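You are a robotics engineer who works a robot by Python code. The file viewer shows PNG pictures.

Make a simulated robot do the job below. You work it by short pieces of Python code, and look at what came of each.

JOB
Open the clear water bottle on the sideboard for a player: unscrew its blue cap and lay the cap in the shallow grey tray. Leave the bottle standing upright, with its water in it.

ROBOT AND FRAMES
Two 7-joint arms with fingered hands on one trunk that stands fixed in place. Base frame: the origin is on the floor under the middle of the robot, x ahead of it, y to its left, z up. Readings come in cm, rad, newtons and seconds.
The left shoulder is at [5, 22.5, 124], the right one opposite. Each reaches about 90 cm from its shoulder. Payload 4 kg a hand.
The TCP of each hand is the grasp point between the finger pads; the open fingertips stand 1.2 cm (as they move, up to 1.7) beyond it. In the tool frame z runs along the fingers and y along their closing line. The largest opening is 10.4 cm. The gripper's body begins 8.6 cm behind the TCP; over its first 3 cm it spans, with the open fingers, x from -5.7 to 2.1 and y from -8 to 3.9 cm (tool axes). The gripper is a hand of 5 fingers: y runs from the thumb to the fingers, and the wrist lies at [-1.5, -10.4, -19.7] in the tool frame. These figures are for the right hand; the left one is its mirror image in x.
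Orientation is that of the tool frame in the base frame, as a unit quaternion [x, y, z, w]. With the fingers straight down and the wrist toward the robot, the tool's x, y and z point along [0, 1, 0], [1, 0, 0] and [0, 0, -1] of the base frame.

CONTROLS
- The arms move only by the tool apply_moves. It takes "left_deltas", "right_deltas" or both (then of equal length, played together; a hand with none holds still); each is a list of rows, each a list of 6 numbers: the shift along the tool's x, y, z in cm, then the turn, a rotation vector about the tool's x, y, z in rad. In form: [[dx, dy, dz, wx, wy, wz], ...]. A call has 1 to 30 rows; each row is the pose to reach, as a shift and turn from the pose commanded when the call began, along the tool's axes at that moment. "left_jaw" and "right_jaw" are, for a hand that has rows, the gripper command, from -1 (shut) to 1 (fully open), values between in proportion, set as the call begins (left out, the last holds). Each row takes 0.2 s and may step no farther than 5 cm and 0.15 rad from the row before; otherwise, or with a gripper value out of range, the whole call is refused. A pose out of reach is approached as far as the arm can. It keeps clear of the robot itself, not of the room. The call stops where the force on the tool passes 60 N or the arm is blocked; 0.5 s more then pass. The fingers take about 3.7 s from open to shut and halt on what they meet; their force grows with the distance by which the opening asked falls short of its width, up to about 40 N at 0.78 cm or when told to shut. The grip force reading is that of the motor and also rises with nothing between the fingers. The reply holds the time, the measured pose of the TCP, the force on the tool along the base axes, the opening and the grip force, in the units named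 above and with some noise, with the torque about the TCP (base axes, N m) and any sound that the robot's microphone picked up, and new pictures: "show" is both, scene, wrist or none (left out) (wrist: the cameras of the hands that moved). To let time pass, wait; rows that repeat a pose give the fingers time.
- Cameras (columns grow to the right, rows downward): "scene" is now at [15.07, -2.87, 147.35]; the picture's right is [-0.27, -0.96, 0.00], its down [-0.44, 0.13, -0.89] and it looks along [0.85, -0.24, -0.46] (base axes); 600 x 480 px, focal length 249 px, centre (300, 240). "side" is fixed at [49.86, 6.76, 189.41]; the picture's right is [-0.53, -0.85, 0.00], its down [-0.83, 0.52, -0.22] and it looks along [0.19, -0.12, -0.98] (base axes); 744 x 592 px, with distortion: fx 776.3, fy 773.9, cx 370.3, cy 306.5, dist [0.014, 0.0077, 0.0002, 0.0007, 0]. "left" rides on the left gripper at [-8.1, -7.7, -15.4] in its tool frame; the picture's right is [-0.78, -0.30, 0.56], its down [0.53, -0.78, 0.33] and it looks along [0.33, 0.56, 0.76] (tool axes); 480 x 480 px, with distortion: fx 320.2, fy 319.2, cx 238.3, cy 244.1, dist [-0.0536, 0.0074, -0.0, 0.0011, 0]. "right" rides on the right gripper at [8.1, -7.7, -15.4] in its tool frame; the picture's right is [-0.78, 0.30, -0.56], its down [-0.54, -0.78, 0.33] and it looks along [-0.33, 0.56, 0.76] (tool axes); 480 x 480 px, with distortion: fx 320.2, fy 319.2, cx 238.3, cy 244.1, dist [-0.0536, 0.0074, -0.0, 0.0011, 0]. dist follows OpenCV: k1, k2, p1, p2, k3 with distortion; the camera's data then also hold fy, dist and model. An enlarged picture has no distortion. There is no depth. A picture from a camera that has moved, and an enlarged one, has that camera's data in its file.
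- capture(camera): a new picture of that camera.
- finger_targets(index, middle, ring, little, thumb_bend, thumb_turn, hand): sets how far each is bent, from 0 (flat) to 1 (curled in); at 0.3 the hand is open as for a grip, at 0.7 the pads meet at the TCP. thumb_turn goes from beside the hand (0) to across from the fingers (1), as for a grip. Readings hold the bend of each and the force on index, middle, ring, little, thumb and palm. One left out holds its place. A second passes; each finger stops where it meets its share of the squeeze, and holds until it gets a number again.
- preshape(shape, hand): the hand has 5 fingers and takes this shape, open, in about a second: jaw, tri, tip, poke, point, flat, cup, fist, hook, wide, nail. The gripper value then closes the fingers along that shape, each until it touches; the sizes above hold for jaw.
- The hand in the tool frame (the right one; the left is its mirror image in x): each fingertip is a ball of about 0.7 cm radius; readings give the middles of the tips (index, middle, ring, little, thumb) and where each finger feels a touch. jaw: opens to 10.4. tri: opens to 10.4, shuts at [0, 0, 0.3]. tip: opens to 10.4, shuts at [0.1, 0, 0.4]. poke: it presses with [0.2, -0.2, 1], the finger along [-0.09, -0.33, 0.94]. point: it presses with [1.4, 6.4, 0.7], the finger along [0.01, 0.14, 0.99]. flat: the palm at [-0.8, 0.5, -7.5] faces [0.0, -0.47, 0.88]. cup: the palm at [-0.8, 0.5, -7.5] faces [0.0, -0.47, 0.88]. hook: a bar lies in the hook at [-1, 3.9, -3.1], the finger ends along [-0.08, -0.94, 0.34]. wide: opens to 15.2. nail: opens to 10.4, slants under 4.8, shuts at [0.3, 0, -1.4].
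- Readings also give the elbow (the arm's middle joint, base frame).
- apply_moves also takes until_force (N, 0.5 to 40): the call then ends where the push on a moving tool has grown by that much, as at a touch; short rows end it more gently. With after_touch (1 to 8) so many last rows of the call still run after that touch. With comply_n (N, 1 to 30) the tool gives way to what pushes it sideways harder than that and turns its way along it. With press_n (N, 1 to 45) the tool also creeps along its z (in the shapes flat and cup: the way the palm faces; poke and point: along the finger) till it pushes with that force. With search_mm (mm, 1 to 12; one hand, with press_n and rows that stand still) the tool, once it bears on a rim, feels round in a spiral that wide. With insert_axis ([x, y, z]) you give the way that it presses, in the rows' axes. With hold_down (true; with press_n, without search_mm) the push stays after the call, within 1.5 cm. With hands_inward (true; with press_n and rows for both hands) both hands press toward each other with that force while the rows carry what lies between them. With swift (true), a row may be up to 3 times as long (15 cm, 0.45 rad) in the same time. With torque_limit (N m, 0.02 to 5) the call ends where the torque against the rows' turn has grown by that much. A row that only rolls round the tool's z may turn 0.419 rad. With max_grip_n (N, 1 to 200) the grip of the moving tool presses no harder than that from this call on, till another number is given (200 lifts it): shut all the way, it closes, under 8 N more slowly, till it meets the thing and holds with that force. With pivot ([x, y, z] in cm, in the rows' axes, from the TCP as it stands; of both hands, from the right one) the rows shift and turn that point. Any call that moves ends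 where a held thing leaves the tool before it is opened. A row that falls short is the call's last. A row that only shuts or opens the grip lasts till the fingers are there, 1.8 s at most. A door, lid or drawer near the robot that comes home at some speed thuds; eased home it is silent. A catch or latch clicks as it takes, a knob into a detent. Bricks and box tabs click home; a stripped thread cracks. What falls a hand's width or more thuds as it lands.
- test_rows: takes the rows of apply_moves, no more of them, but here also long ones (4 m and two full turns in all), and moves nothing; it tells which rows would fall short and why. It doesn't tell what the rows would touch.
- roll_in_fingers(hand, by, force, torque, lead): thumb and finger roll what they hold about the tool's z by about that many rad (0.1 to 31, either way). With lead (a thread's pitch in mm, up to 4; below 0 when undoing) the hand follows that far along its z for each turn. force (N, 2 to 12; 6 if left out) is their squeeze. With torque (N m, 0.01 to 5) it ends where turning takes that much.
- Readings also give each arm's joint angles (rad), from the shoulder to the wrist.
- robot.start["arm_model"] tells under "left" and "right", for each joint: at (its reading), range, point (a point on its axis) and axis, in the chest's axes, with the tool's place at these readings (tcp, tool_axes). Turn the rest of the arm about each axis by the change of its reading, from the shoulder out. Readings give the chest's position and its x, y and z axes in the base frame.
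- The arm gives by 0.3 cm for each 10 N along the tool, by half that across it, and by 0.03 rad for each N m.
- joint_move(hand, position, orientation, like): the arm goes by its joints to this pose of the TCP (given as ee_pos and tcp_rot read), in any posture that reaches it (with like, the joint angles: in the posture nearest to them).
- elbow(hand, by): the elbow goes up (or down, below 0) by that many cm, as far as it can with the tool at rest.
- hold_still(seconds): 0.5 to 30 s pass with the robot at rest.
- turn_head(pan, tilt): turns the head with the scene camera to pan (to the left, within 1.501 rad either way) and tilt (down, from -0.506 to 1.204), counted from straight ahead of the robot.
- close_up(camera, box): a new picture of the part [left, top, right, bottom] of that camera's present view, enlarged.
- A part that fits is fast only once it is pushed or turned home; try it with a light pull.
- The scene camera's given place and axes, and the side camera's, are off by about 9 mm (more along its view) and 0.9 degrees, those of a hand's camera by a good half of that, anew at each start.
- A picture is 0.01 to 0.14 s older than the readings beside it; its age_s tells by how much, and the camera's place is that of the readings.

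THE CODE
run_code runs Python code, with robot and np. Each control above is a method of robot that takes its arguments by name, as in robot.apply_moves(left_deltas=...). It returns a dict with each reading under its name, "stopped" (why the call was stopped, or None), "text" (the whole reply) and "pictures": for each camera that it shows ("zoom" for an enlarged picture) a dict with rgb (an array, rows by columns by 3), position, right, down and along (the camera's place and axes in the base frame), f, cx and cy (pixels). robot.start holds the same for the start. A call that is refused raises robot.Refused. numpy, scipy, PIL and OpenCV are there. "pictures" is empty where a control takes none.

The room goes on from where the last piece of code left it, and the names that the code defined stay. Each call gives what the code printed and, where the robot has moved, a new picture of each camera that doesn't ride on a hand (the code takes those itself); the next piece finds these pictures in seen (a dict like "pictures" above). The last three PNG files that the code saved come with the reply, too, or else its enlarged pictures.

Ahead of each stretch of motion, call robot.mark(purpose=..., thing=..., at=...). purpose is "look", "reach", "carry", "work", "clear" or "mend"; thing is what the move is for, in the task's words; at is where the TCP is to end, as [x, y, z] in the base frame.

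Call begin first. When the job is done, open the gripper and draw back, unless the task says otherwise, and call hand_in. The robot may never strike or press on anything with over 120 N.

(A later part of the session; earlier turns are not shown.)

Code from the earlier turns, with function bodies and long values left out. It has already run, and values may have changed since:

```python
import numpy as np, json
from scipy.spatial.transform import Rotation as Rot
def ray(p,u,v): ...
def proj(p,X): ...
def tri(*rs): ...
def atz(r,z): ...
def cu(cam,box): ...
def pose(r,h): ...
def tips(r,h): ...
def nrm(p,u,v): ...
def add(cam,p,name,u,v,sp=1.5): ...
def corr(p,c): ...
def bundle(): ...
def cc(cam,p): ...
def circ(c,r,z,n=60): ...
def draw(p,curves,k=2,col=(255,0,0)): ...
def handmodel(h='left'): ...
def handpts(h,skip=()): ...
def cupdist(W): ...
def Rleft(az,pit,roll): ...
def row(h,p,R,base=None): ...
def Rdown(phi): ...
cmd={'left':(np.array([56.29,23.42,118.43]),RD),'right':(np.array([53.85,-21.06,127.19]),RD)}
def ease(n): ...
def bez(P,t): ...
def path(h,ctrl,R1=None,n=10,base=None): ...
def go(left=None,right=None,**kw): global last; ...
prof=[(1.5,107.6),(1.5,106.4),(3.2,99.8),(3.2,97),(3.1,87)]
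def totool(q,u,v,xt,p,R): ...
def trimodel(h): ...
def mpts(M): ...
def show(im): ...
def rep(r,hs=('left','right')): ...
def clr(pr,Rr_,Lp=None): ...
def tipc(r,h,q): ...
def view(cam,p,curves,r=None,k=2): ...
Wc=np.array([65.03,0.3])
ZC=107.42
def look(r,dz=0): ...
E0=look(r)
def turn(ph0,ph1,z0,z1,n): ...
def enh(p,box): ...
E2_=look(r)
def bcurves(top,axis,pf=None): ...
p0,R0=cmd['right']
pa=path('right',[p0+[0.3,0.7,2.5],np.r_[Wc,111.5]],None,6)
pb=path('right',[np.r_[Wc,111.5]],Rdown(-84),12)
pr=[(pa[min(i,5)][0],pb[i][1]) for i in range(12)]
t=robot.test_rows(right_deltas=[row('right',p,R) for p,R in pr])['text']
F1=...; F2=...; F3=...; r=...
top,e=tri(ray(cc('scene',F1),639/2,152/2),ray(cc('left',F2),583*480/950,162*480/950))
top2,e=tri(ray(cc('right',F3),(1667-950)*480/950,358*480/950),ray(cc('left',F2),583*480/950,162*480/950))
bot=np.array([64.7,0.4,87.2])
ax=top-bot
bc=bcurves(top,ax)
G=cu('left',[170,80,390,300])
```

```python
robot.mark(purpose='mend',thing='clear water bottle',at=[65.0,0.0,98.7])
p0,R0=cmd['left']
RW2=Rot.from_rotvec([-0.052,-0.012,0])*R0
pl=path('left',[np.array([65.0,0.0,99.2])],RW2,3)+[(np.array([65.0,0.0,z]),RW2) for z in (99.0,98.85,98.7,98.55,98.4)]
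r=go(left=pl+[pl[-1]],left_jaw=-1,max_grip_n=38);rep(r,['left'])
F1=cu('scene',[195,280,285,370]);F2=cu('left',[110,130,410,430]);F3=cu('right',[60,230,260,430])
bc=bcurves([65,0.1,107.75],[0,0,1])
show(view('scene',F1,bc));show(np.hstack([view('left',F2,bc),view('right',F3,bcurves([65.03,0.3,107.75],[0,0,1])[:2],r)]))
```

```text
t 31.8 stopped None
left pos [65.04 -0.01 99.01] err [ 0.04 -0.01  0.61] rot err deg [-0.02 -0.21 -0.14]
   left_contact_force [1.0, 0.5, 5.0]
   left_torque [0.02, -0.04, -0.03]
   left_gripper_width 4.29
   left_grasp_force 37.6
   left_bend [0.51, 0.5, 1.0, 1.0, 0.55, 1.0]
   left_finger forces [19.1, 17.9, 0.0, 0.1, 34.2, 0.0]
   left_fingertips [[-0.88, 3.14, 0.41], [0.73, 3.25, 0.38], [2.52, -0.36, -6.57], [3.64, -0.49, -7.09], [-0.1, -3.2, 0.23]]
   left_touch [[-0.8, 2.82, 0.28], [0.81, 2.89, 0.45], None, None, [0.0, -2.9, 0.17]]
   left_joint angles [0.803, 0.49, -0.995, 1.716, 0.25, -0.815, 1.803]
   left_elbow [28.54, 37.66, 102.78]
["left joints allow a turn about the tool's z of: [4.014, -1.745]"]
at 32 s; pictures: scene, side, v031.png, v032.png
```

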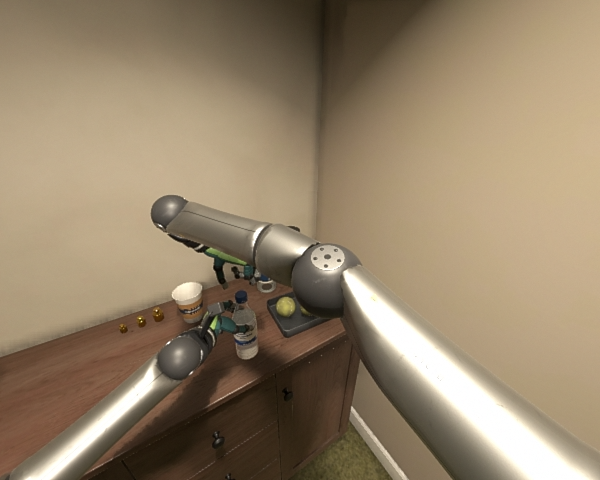

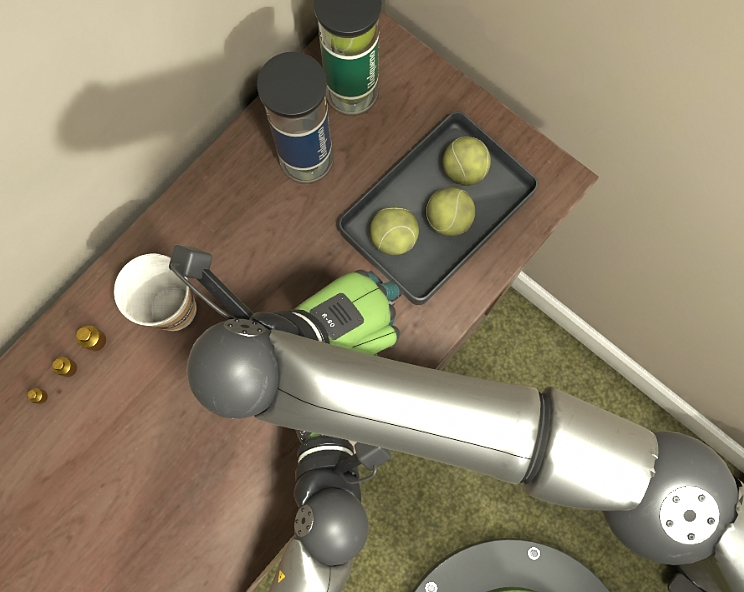

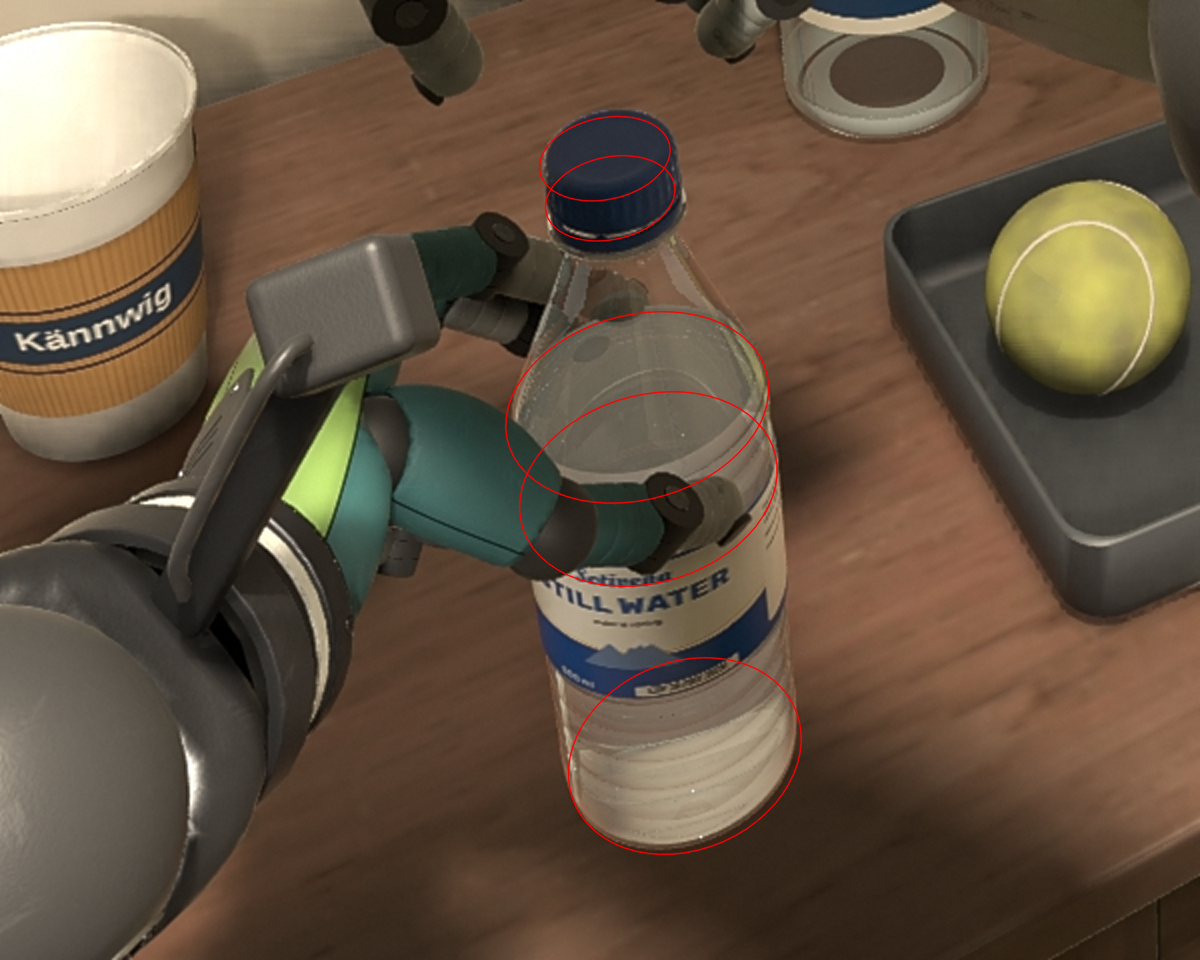

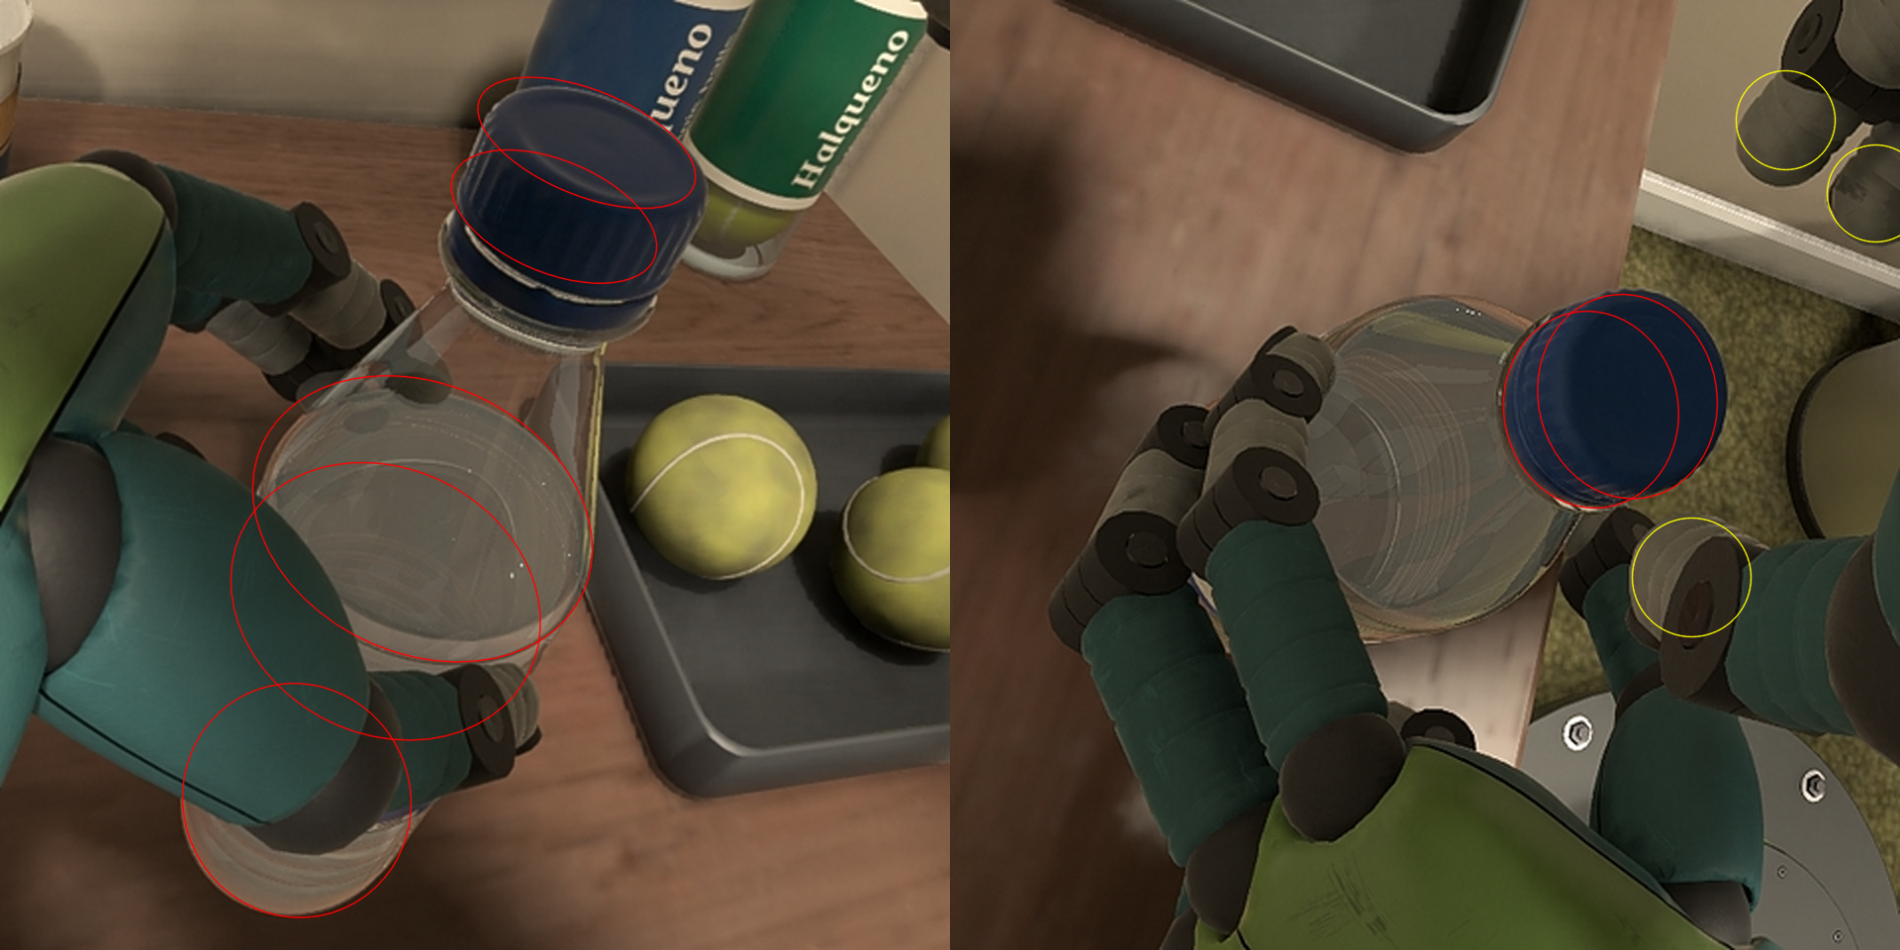

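```python
print(r['right_ee_pos'])
cmd['right']=((np.array(r['right_ee_pos'])+[64.98,0.14,111.58])/2,cmd['right'][1])
Wc=np.array([65.0,0.12])
def cappose(ph,xo,z,yo=0.0):
    R=Rdown(ph);return (np.r_[Wc,z]-R.apply([xo,yo,0]),R)
pt,Rt=cappose(-84,0.42,ZC)
robot.mark(purpose='mend',thing='blue cap',at=pt.tolist())
r=go(right=path('right',[pt+[0,0,2],pt],None,5),left=path('left',[np.array([65,0,98.0])],None,5))
print(r['right_ee_pos'],r['right_contact_force'],r['left_contact_force'],r['stopped'])
r=robot.finger_targets(index=0.8,thumb_bend=0.8,hand='right');last=r;rep(r)
E3_=look(r)
```

```text
[64.95, 0.18, 111.59]
[64.62, 0.1, 107.22] [0.1, 0.1, 0.2] [1.6, 1.6, 10.3] None
t 34.3 stopped None
left pos [65.14 -0.24 98.83] err [ 0.14 -0.24  0.83] rot err deg [-0.25 -0.8  -0.18]
   left_contact_force [4.0, -6.7, 9.4]
   left_mean force [2.7, -2.15, 10.1]
   left_torque [0.09, -0.22, 0.09]
   left_gripper_width 4.27
   left_grasp_force 37.8
   left_bend [0.5, 0.5, 1.0, 1.0, 0.55, 0.99]
   left_finger forces [20.4, 18.6, 0.0, 0.1, 35.2, 0.0]
   left_fingertips [[-1.0, 3.23, 0.4], [0.73, 3.25, 0.38], [2.52, -0.36, -6.57], [3.64, -0.49, -7.09], [-0.33, -3.35, 0.29]]
   left_touch [[-0.82, 2.89, 0.29], [0.68, 2.86, 0.37], None, None, [-0.25, -2.85, 0.22]]
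   left_joint angles [0.796, 0.482, -0.993, 1.71, 0.23, -0.806, 1.806]
   left_elbow [28.57, 37.2, 102.55]
right pos [ 64.42   0.33 107.24] err [-0.16  0.25 -0.18] rot err deg [ 0.22  0.24 -0.04]
   right_contact_force [-1.9, 6.3, 0.1]
   right_mean force [-1.04, 2.6, 0.35]
   right_torque [-0.02, 0.03, 0.0]
   right_gripper_width 2.42
   right_grasp_force 23.1
   right_bend [0.52, 0.52, 0.95, 0.97, 0.69, 1.0]
   right_finger forces [20.0, 0.1, 0.1, 0.0, 25.7, 0.1]
   right_fingertips [[0.96, 3.01, 0.47], [-0.89, 2.93, 0.46], [-2.56, -0.71, -5.59], [-3.59, -0.76, -6.21], [0.07, -0.91, 0.32]]
   right_touch [[0.81, 2.56, 0.45], None, None, None, [0.19, -0.37, 0.28]]
   right_joint angles [1.688, -0.227, -1.758, 0.628, -1.831, 1.96, -0.93]
   right_elbow [38.4, -12.59, 127.49]
[]
at 34 s; pictures: scene, side, v033.png, v034.png
```

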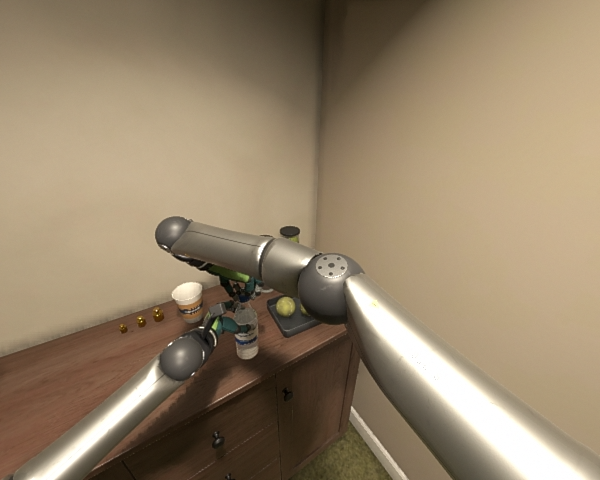

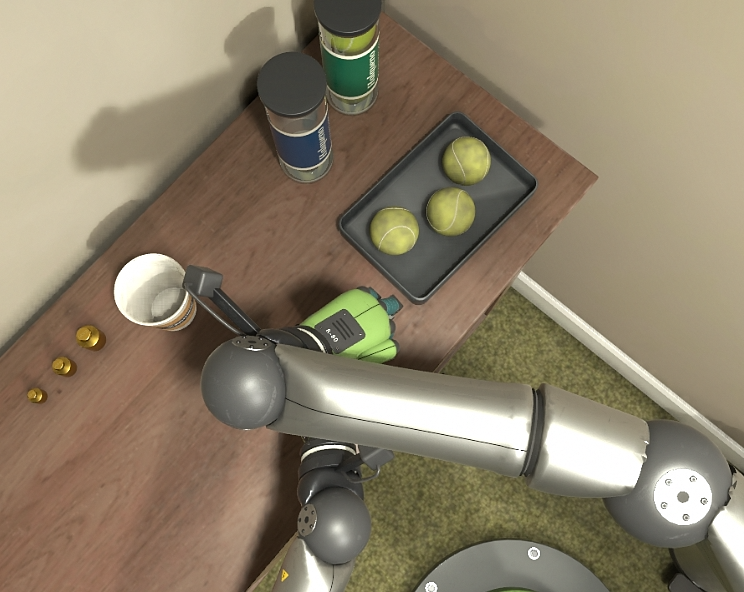

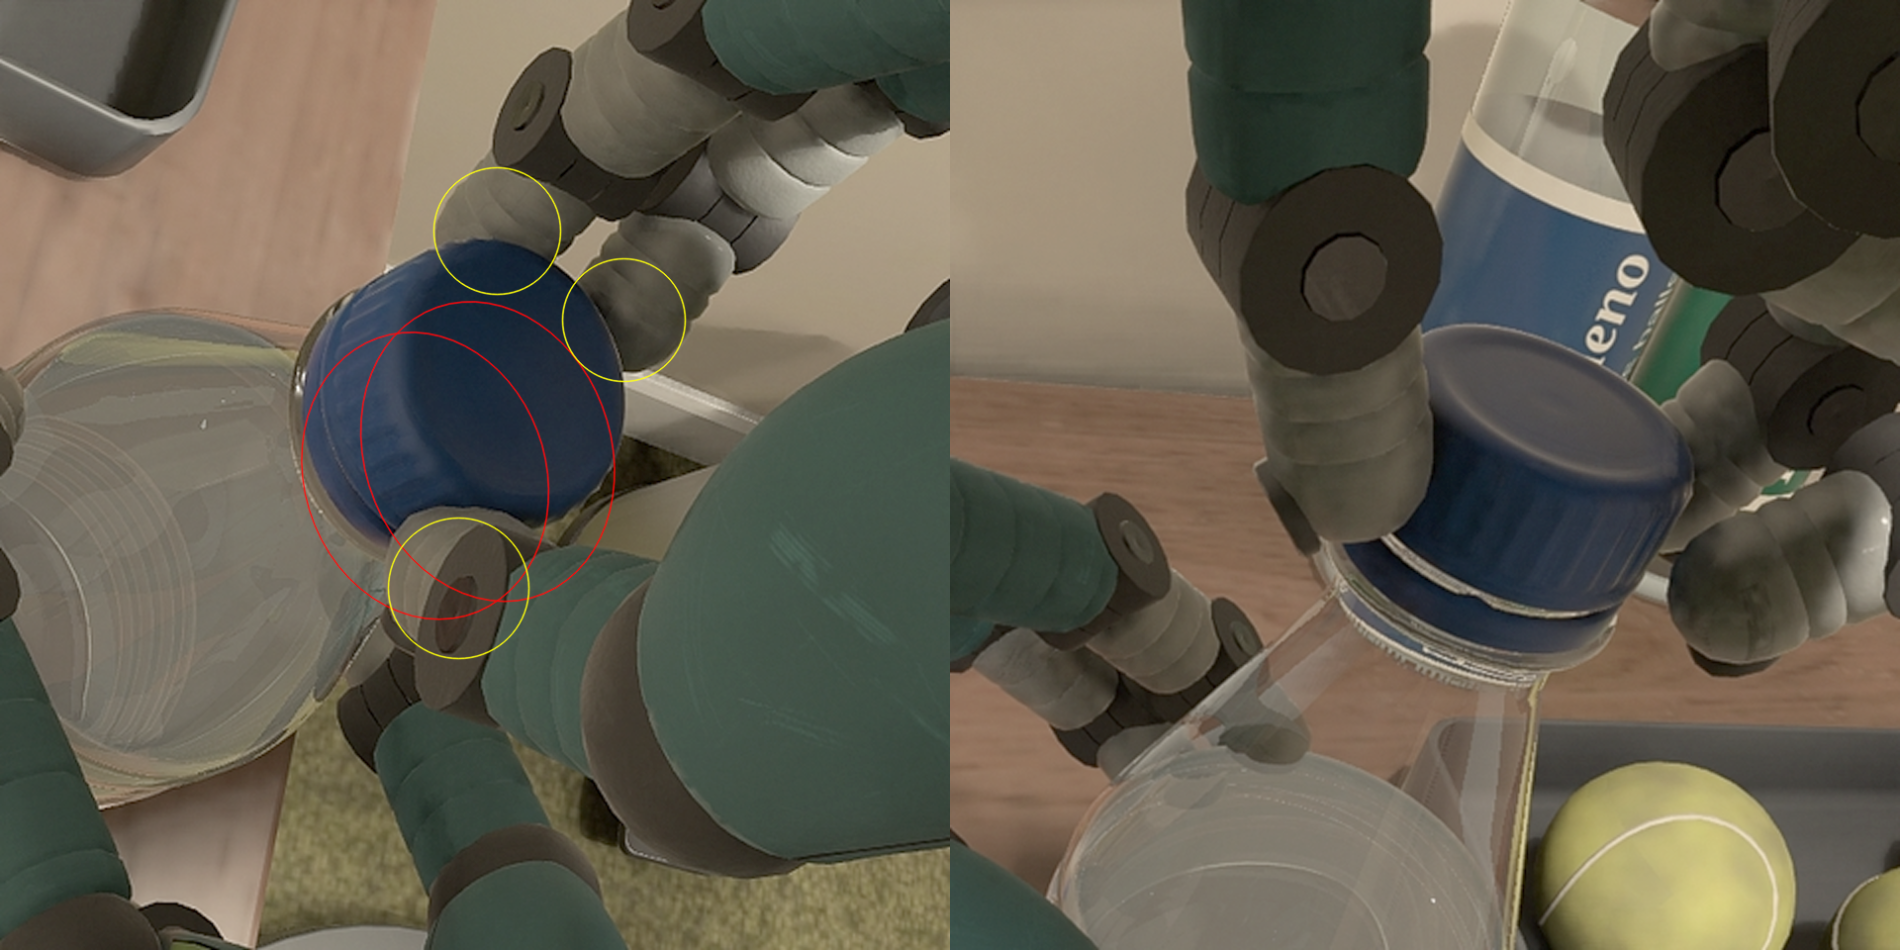

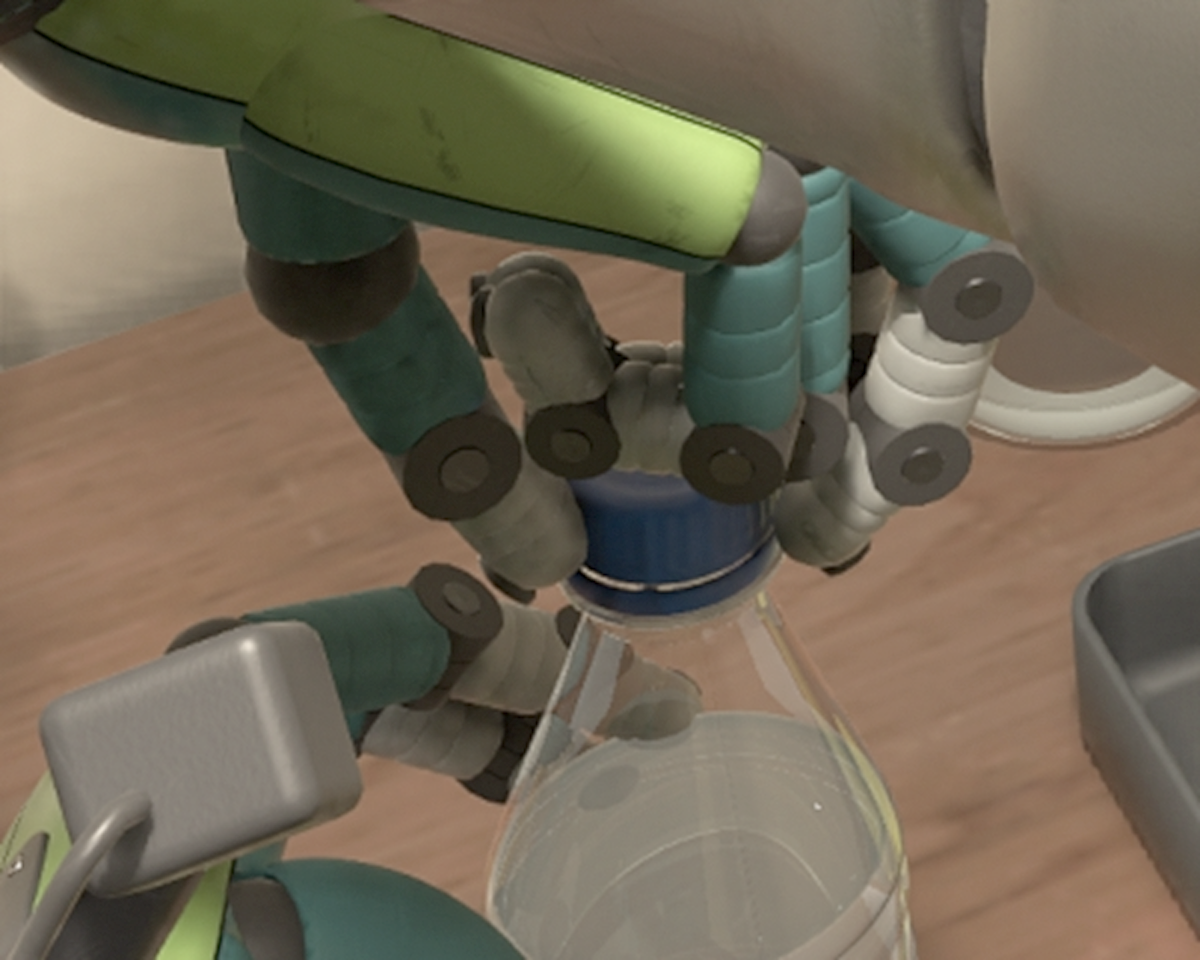

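```python
robot.mark(purpose='work',thing='blue cap',at=cappose(-54,0.72,ZC,1.12)[0].tolist())
es=ease(8)
pr=[cappose(-84+30*e,0.42+0.3*e,ZC,1.12*min(1,(i+1)/3)) for i,e in enumerate(es)]
t=robot.test_rows(right_deltas=[row('right',p,R) for p,R in pr])['text'];print(t)
def brief(r):
    print('t',r['time'],r['stopped'],'\n R',r['right_ee_pos'],'F',r['right_contact_force'],'T',r['right_torque'],'ff',r['right_finger forces'],'g',r['right_grasp_force'],'w',r['right_gripper_width'],'\n   tips',[r['right_fingertips'][i] for i in (0,1,4)],'touch',r.get('right_touch'),
      '\n L',r['left_ee_pos'],'F',r['left_contact_force'],'T',r['left_torque'],'ff',r['left_finger forces'],'tips',[r['left_fingertips'][i] for i in (0,1,4)],
      [l for l in r['text'].split('\n') if not l.startswith(('left','right_','chest','head','time'))])
if t.startswith('every'):
    r=go(right=pr);brief(r)
    E4_=look(r)
```

```text
every row is in reach
right fingertips at the last pose, as now bent (base frame): [[66.3, -1.2, 106.8], [64.8, -2.3, 106.9], [61.3, -0.3, 112.9], [60.3, -0.9, 113.5], [63.3, 1.4, 107.0]]
t 36.3 None 
 R [63.68, 0.42, 107.2] F [-2.0, -0.7, 0.8] T [-0.13, -0.05, -0.27] ff [24.2, 0.0, 0.0, 0.1, 24.1, 0.0] g 23.6 w 2.4 
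   tips [[0.52, 3.2, 0.49], [-0.89, 2.93, 0.46], [1.1, -0.72, 0.16]] touch [[0.68, 2.73, 0.54], None, None, None, [1.11, -0.14, 0.2]] 
 L [65.21, -0.1, 98.77] F [2.3, 1.0, 9.6] T [-0.02, -0.04, 0.23] ff [18.9, 20.5, 0.0, 0.0, 35.7, 0.0] tips [[-0.89, 3.25, 0.41], [0.73, 3.25, 0.38], [-0.28, -3.23, 0.33]] ["right joints allow a turn about the tool's z of: [0.698, -1.745]"]
at 36 s; pictures: scene, side, v035.png, v036.png
```

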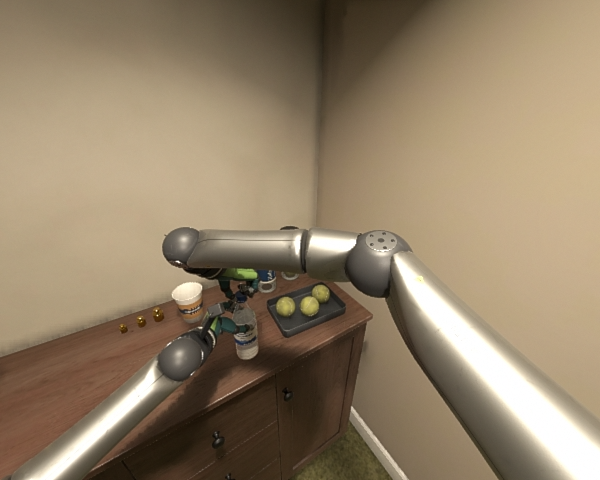

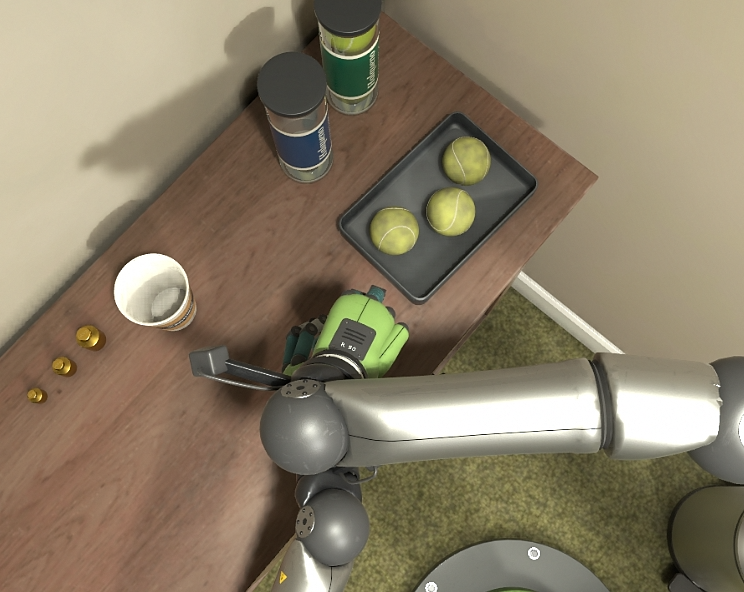

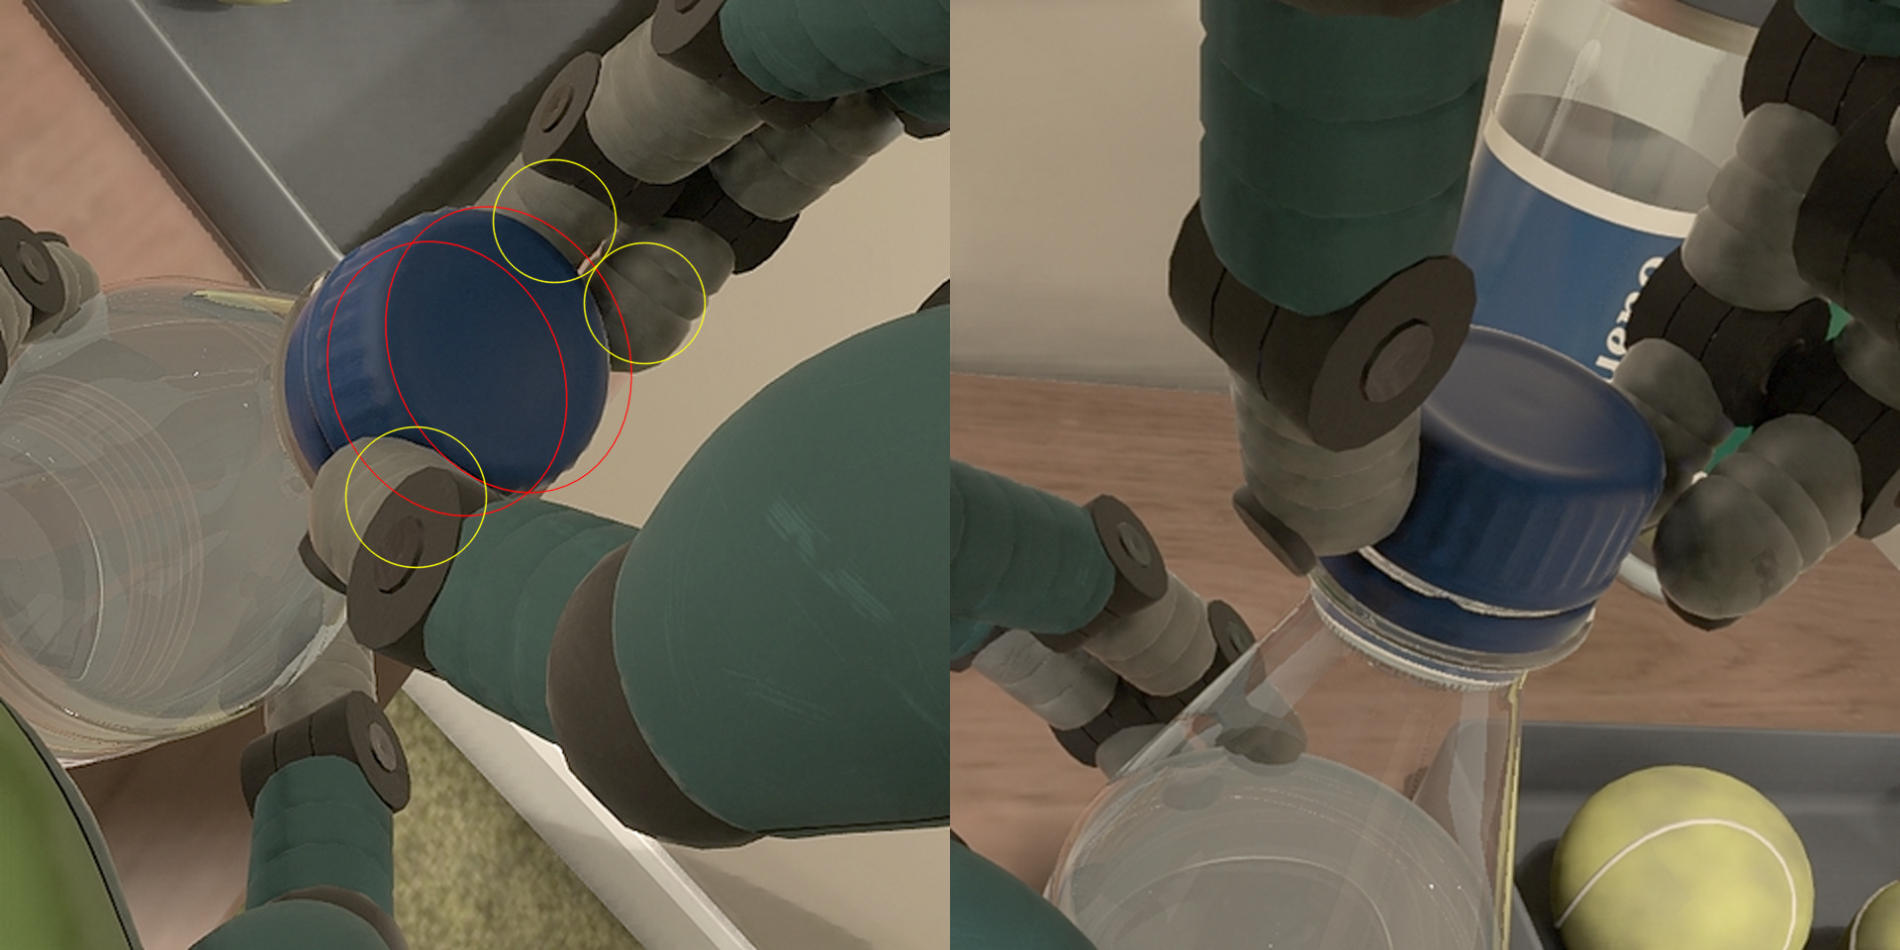

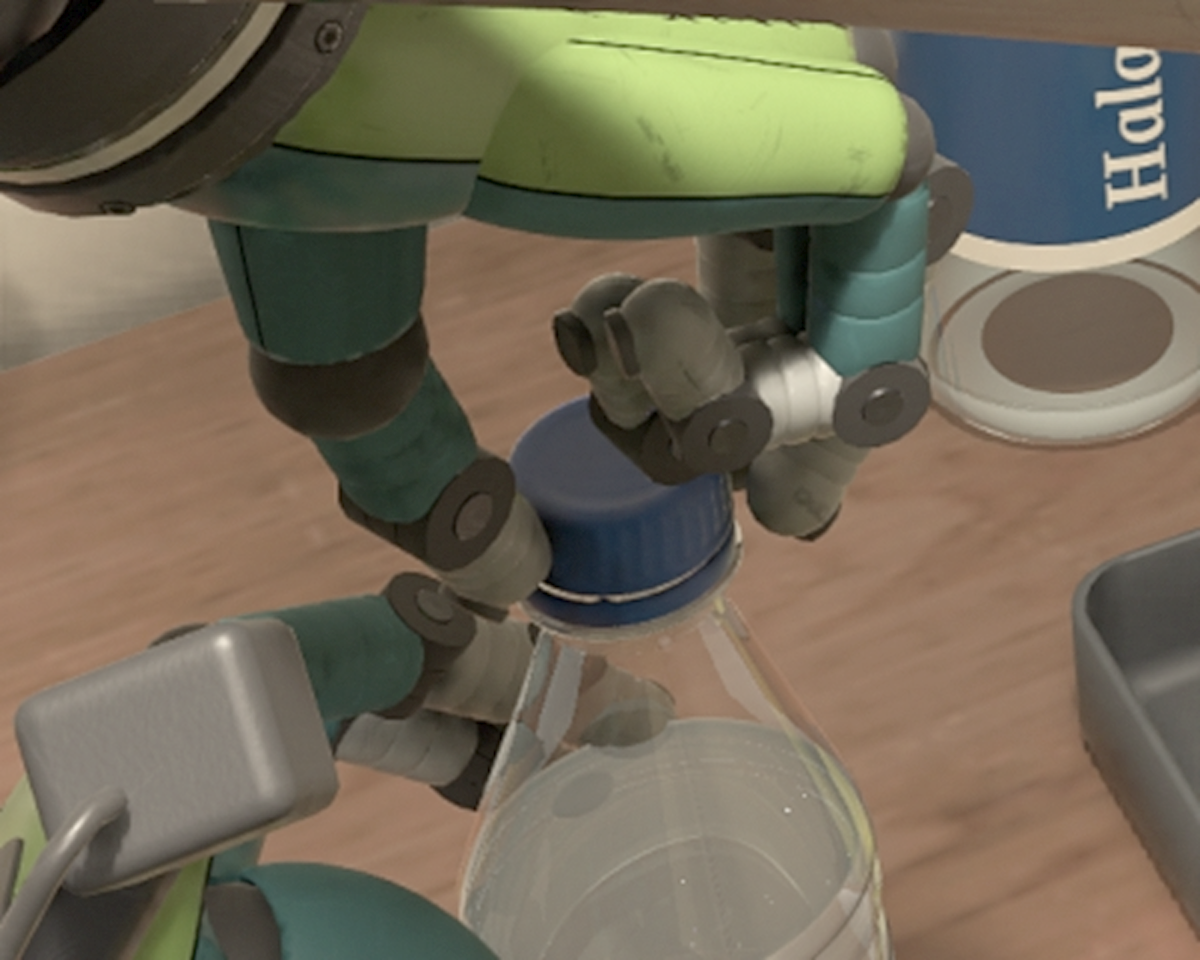

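```python
ph=-54;Tprev=0.27
for i in range(3):
    tp=np.array(last['right_fingertips']);cx,cy=(tp[0,:2]+tp[4,:2])/2
    pt,Rt=cappose(ph+10,cx+0.05,ZC,cy-0.05)
    r=go(right=path('right',[pt],Rt,3));ph+=10;brief(r)
    T=-r['right_torque'][2]
    if r['stopped'] or T<Tprev+0.06 or np.hypot(*r['right_contact_force'][:2])>6: break
    Tprev=T
print(ph)
E5_=look(r)
```

```text
t 37.2 None 
 R [63.41, 0.28, 107.13] F [-1.1, -1.1, -0.3] T [-0.16, -0.04, -0.36] ff [25.7, 0.0, 0.0, 0.1, 25.4, 0.0] g 25.6 w 2.43 
   tips [[0.47, 3.15, 0.47], [-0.89, 2.93, 0.46], [1.48, -0.63, 0.15]] touch [[0.6, 2.8, 0.48], None, None, None, [1.28, -0.2, 0.21]] 
 L [65.2, -0.09, 98.78] F [1.3, 1.6, 10.4] T [-0.04, -0.06, 0.31] ff [18.7, 20.6, 0.0, 0.0, 36.3, 0.0] tips [[-0.89, 3.25, 0.41], [0.73, 3.25, 0.38], [-0.28, -3.23, 0.33]] ["right joints allow a turn about the tool's z of: [0.873, -1.571]"]
t 38.2 None 
 R [63.35, -0.08, 107.18] F [-2.6, -1.1, -0.2] T [-0.16, -0.04, -0.41] ff [27.8, 0.1, 0.1, 0.1, 27.3, 0.0] g 27.5 w 2.43 
   tips [[0.4, 3.02, 0.42], [-0.89, 2.93, 0.46], [1.76, -0.52, 0.09]] touch [[0.6, 2.82, 0.5], None, None, None, [1.65, -0.12, 0.16]] 
 L [65.23, -0.1, 98.8] F [2.0, -0.4, 10.5] T [-0.06, 0.0, 0.39] ff [18.8, 20.0, 0.0, 0.1, 36.6, 0.1] tips [[-0.89, 3.25, 0.41], [0.73, 3.25, 0.38], [-0.28, -3.23, 0.33]] ["right joints allow a turn about the tool's z of: [1.047, -1.396]"]
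-34
at 38 s; pictures: scene, side, v037.png, v038.png
```

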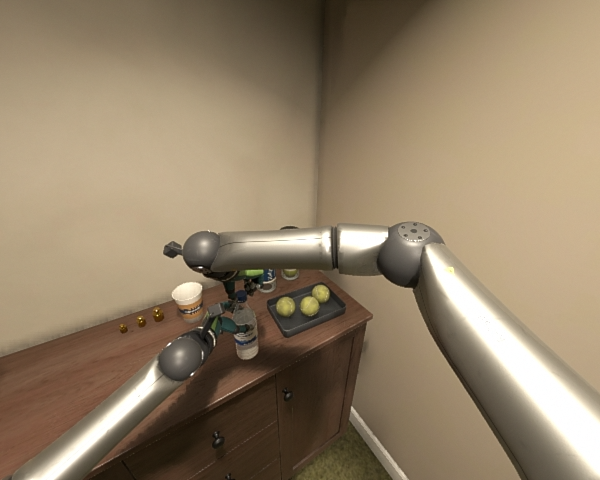

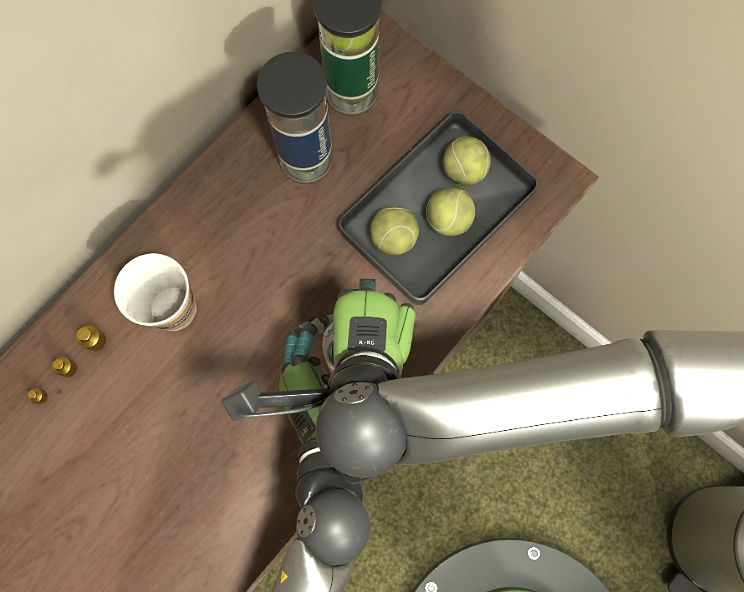

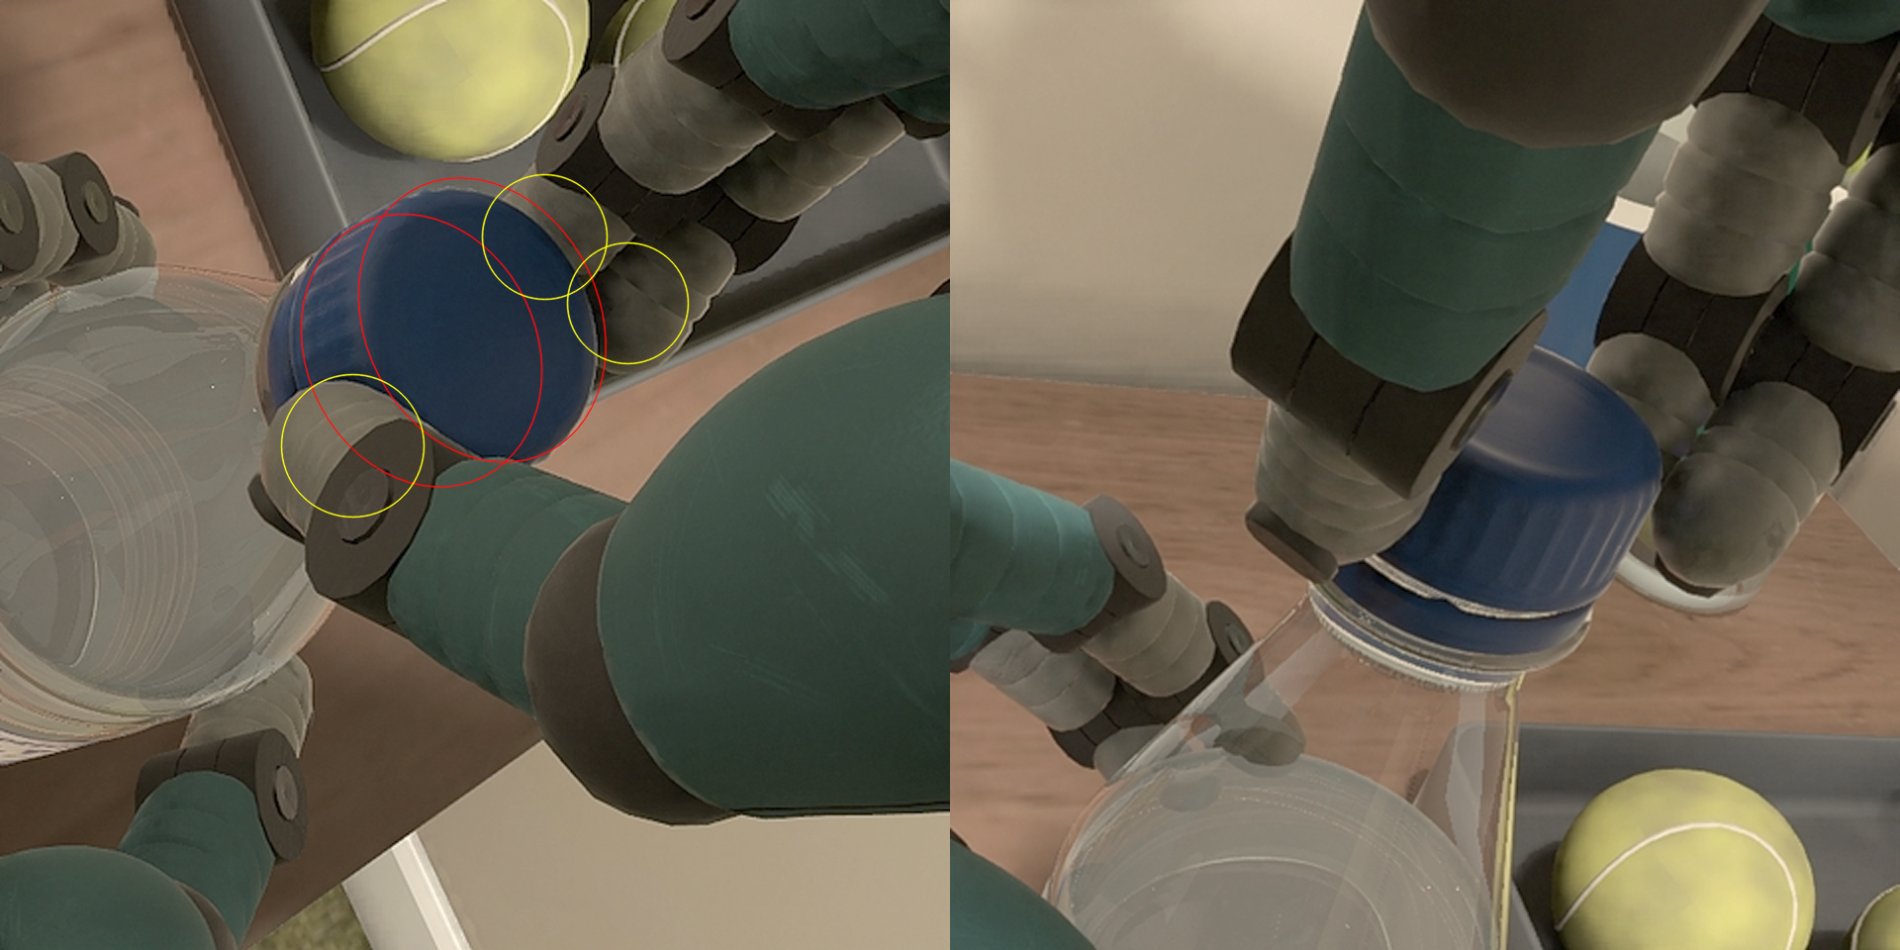

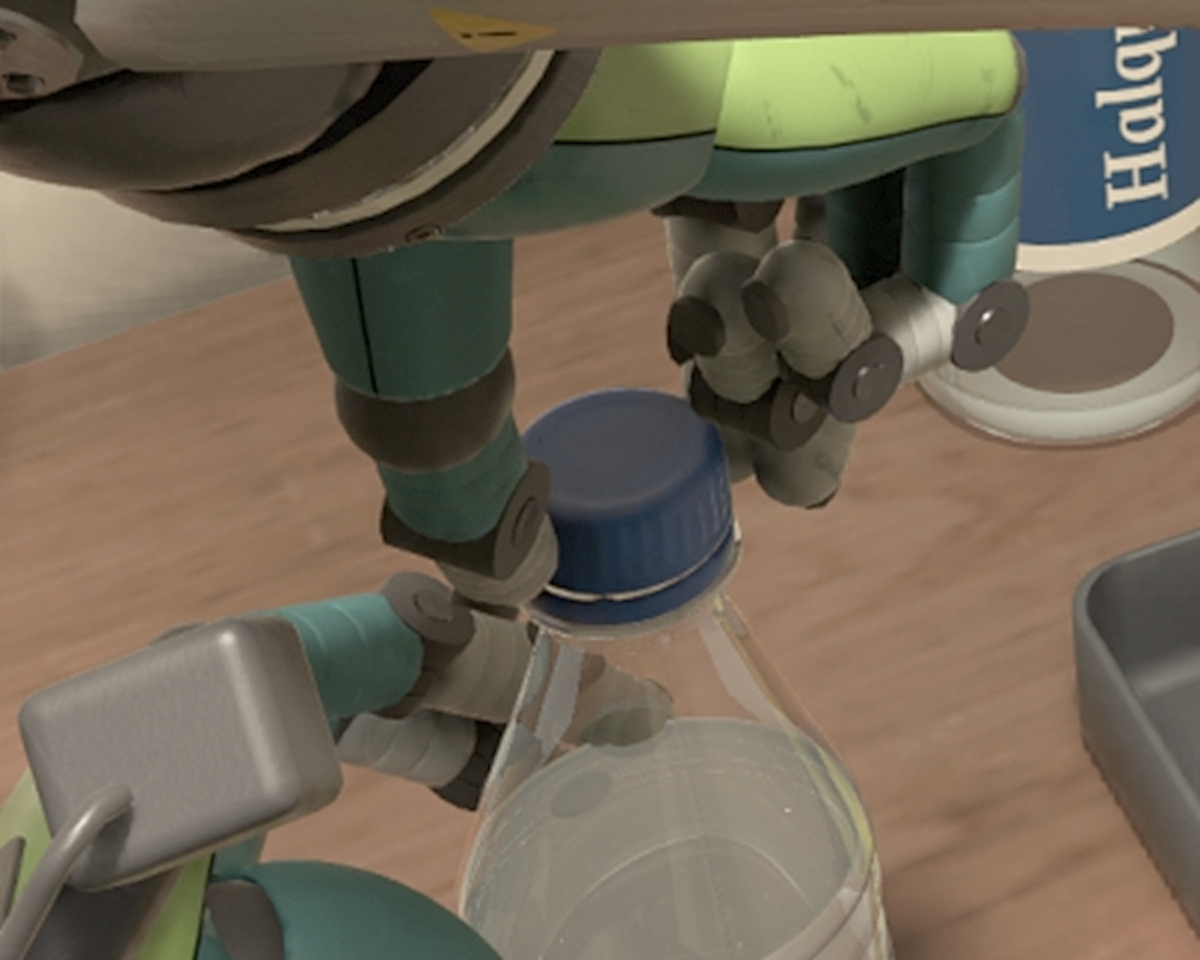

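```python
def tipmodel(half=3.0):
    F=[([[0.9,2.9,-7.6],[0.5,2.7+0.3*half,-3.5],[0.3,1.2+0.72*half,-1.1],[0.1,half,0.35]],0.9),
       ([[-1.0,3.4,-7.6],[-1.1,2.8,-3.2],[-1.1,0.0,-3.5],[-1.1,-0.6,-5.3]],0.9),
       ([[-2.8,2.9,-7.6],[-2.7,2.4,-3.4],[-2.6,-0.2,-3.8],[-2.6,-0.64,-5.5]],0.9),
       ([[-4.6,2.2,-8.3],[-4.2,1.8,-4.6],[-3.9,-0.3,-4.6],[-3.6,-0.8,-6.1]],0.9),
       ([[0,-1.5,-7.5],[0,-3.8,-4.8]],1.6),([[0,-4.2,-4.2],[0,-1.7-0.65*half,-1.5],[0,-half,0.25]],0.95),
       ([[-4.4,1.8,-8.6],[-4.2,-3.5,-11.5]],1.4),([[0.9,2.4,-8.0],[0.6,-3.5,-11.5]],1.4),
       ([[-1.5,-5.5,-13.2],[-1.5,-7.1,-15.3]],3.8),([[-1.5,-10.4,-19.7],[-1.5,-10.4,-19.7]],4.0),([[8.1,-7.7,-15.4],[8.6,-8.6,-16.6]],2.0)]
    return [(np.array(a,float),r) for a,r in F]
HPr,HRr,HIr=mpts(tipmodel(3.4))
def Rside(psi,pit=4):
    R0=Rot.from_matrix(np.array([[0,0,1],[0,-1,0],[1,0,0]],float).T)
    return Rot.from_euler('z',psi,degrees=True)*Rot.from_euler('y',pit,degrees=True)*R0
Lp=pose(last,'left')
print([(ps,clr(np.r_[Wc,107.1],Rside(ps),Lp)) for ps in range(40,151,10)])
p0,R0=cmd['right']
for ps0 in (55,65,75):
    Rs=Rside(ps0);pre=np.r_[Wc,107.2]+Rs.apply([1.5,0,-5.5])
    pr=path('right',[p0+[0,0,9],pre+[-3,-8,9],pre],Rs,16)
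    print(ps0,[clr(p,R,Lp) for p,R in pr])
    rows=[row('right',p,R) for p,R in pr]+[row('right',np.r_[Wc,107.2],Rside(ps)) for ps in range(ps0,160,10)]
    print(robot.test_rows(right_deltas=rows)['text'].split('\n')[0],dict(enumerate(range(ps0,160,10),17)))
```

```text
[(40, (1.7, 7, 5)), (50, (2.0, 7, 5)), (60, (2.4, 7, 5)), (70, (2.7, 4, 5)), (80, (3.0, 4, 5)), (90, (3.3, 4, 5)), (100, (3.7, 4, 5)), (110, (3.4, 0, 0)), (120, (3.1, 0, 0)), (130, (2.7, 0, 0)), (140, (2.3, 7, 0)), (150, (1.9, 7, 0))]
55 [(2.6, 10, 8), (2.9, 10, 8), (2.8, 10, 4), (2.9, 10, 4), (3.3, 10, 5), (3.7, 10, 5), (4.3, 10, 5), (5.1, 10, 5), (6.0, 10, 5), (6.7, 10, 5), (6.5, 10, 5), (6.3, 10, 5), (6.2, 10, 5), (6.2, 10, 5), (6.2, 10, 5), (6.2, 10, 5)]
right hand would fall short: row 11, 12, 13, 14, 15, 16, 17, 18, 19, 26, 27 (row 11: joint 5 at its end (1 is at the shoulder); short by 0.3 cm and 0.017 rad; no clear posture reaches the last pose from here) {17: 55, 18: 65, 19: 75, 20: 85, 21: 95, 22: 105, 23: 115, 24: 125, 25: 135, 26: 145, 27: 155}
65 [(2.6, 10, 8), (3.0, 10, 4), (2.9, 10, 4), (3.0, 10, 4), (3.5, 10, 5), (4.0, 10, 5), (4.7, 10, 5), (5.6, 10, 5), (6.7, 10, 5), (7.5, 10, 5), (7.5, 10, 5), (7.3, 10, 5), (7.2, 10, 5), (7.1, 10, 5), (7.1, 4, 5), (6.9, 4, 5)]
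right hand would fall short: row 25, 26 (row 25: the arm is stretched; short by 0.2 cm and 0.209 rad; no clear posture reaches the last pose from here) {17: 65, 18: 75, 19: 85, 20: 95, 21: 105, 22: 115, 23: 125, 24: 135, 25: 145, 26: 155}
75 [(2.7, 10, 8), (3.0, 10, 4), (2.9, 10, 4), (3.2, 10, 4), (3.7, 10, 5), (4.2, 10, 5), (5.1, 10, 5), (6.1, 10, 5), (7.3, 10, 5), (8.3, 10, 5), (8.4, 10, 5), (8.2, 10, 5), (8.1, 10, 5), (8.0, 4, 5), (7.5, 4, 5), (7.4, 4, 5)]
right hand would fall short: row 24, 25 (row 24: the arm is stretched; short by 0.1 cm and 0.209 rad; no clear posture reaches the last pose from here) {17: 75, 18: 85, 19: 95, 20: 105, 21: 115, 22: 125, 23: 135, 24: 145, 25: 155}
at 38 s; pictures: scene, side
```

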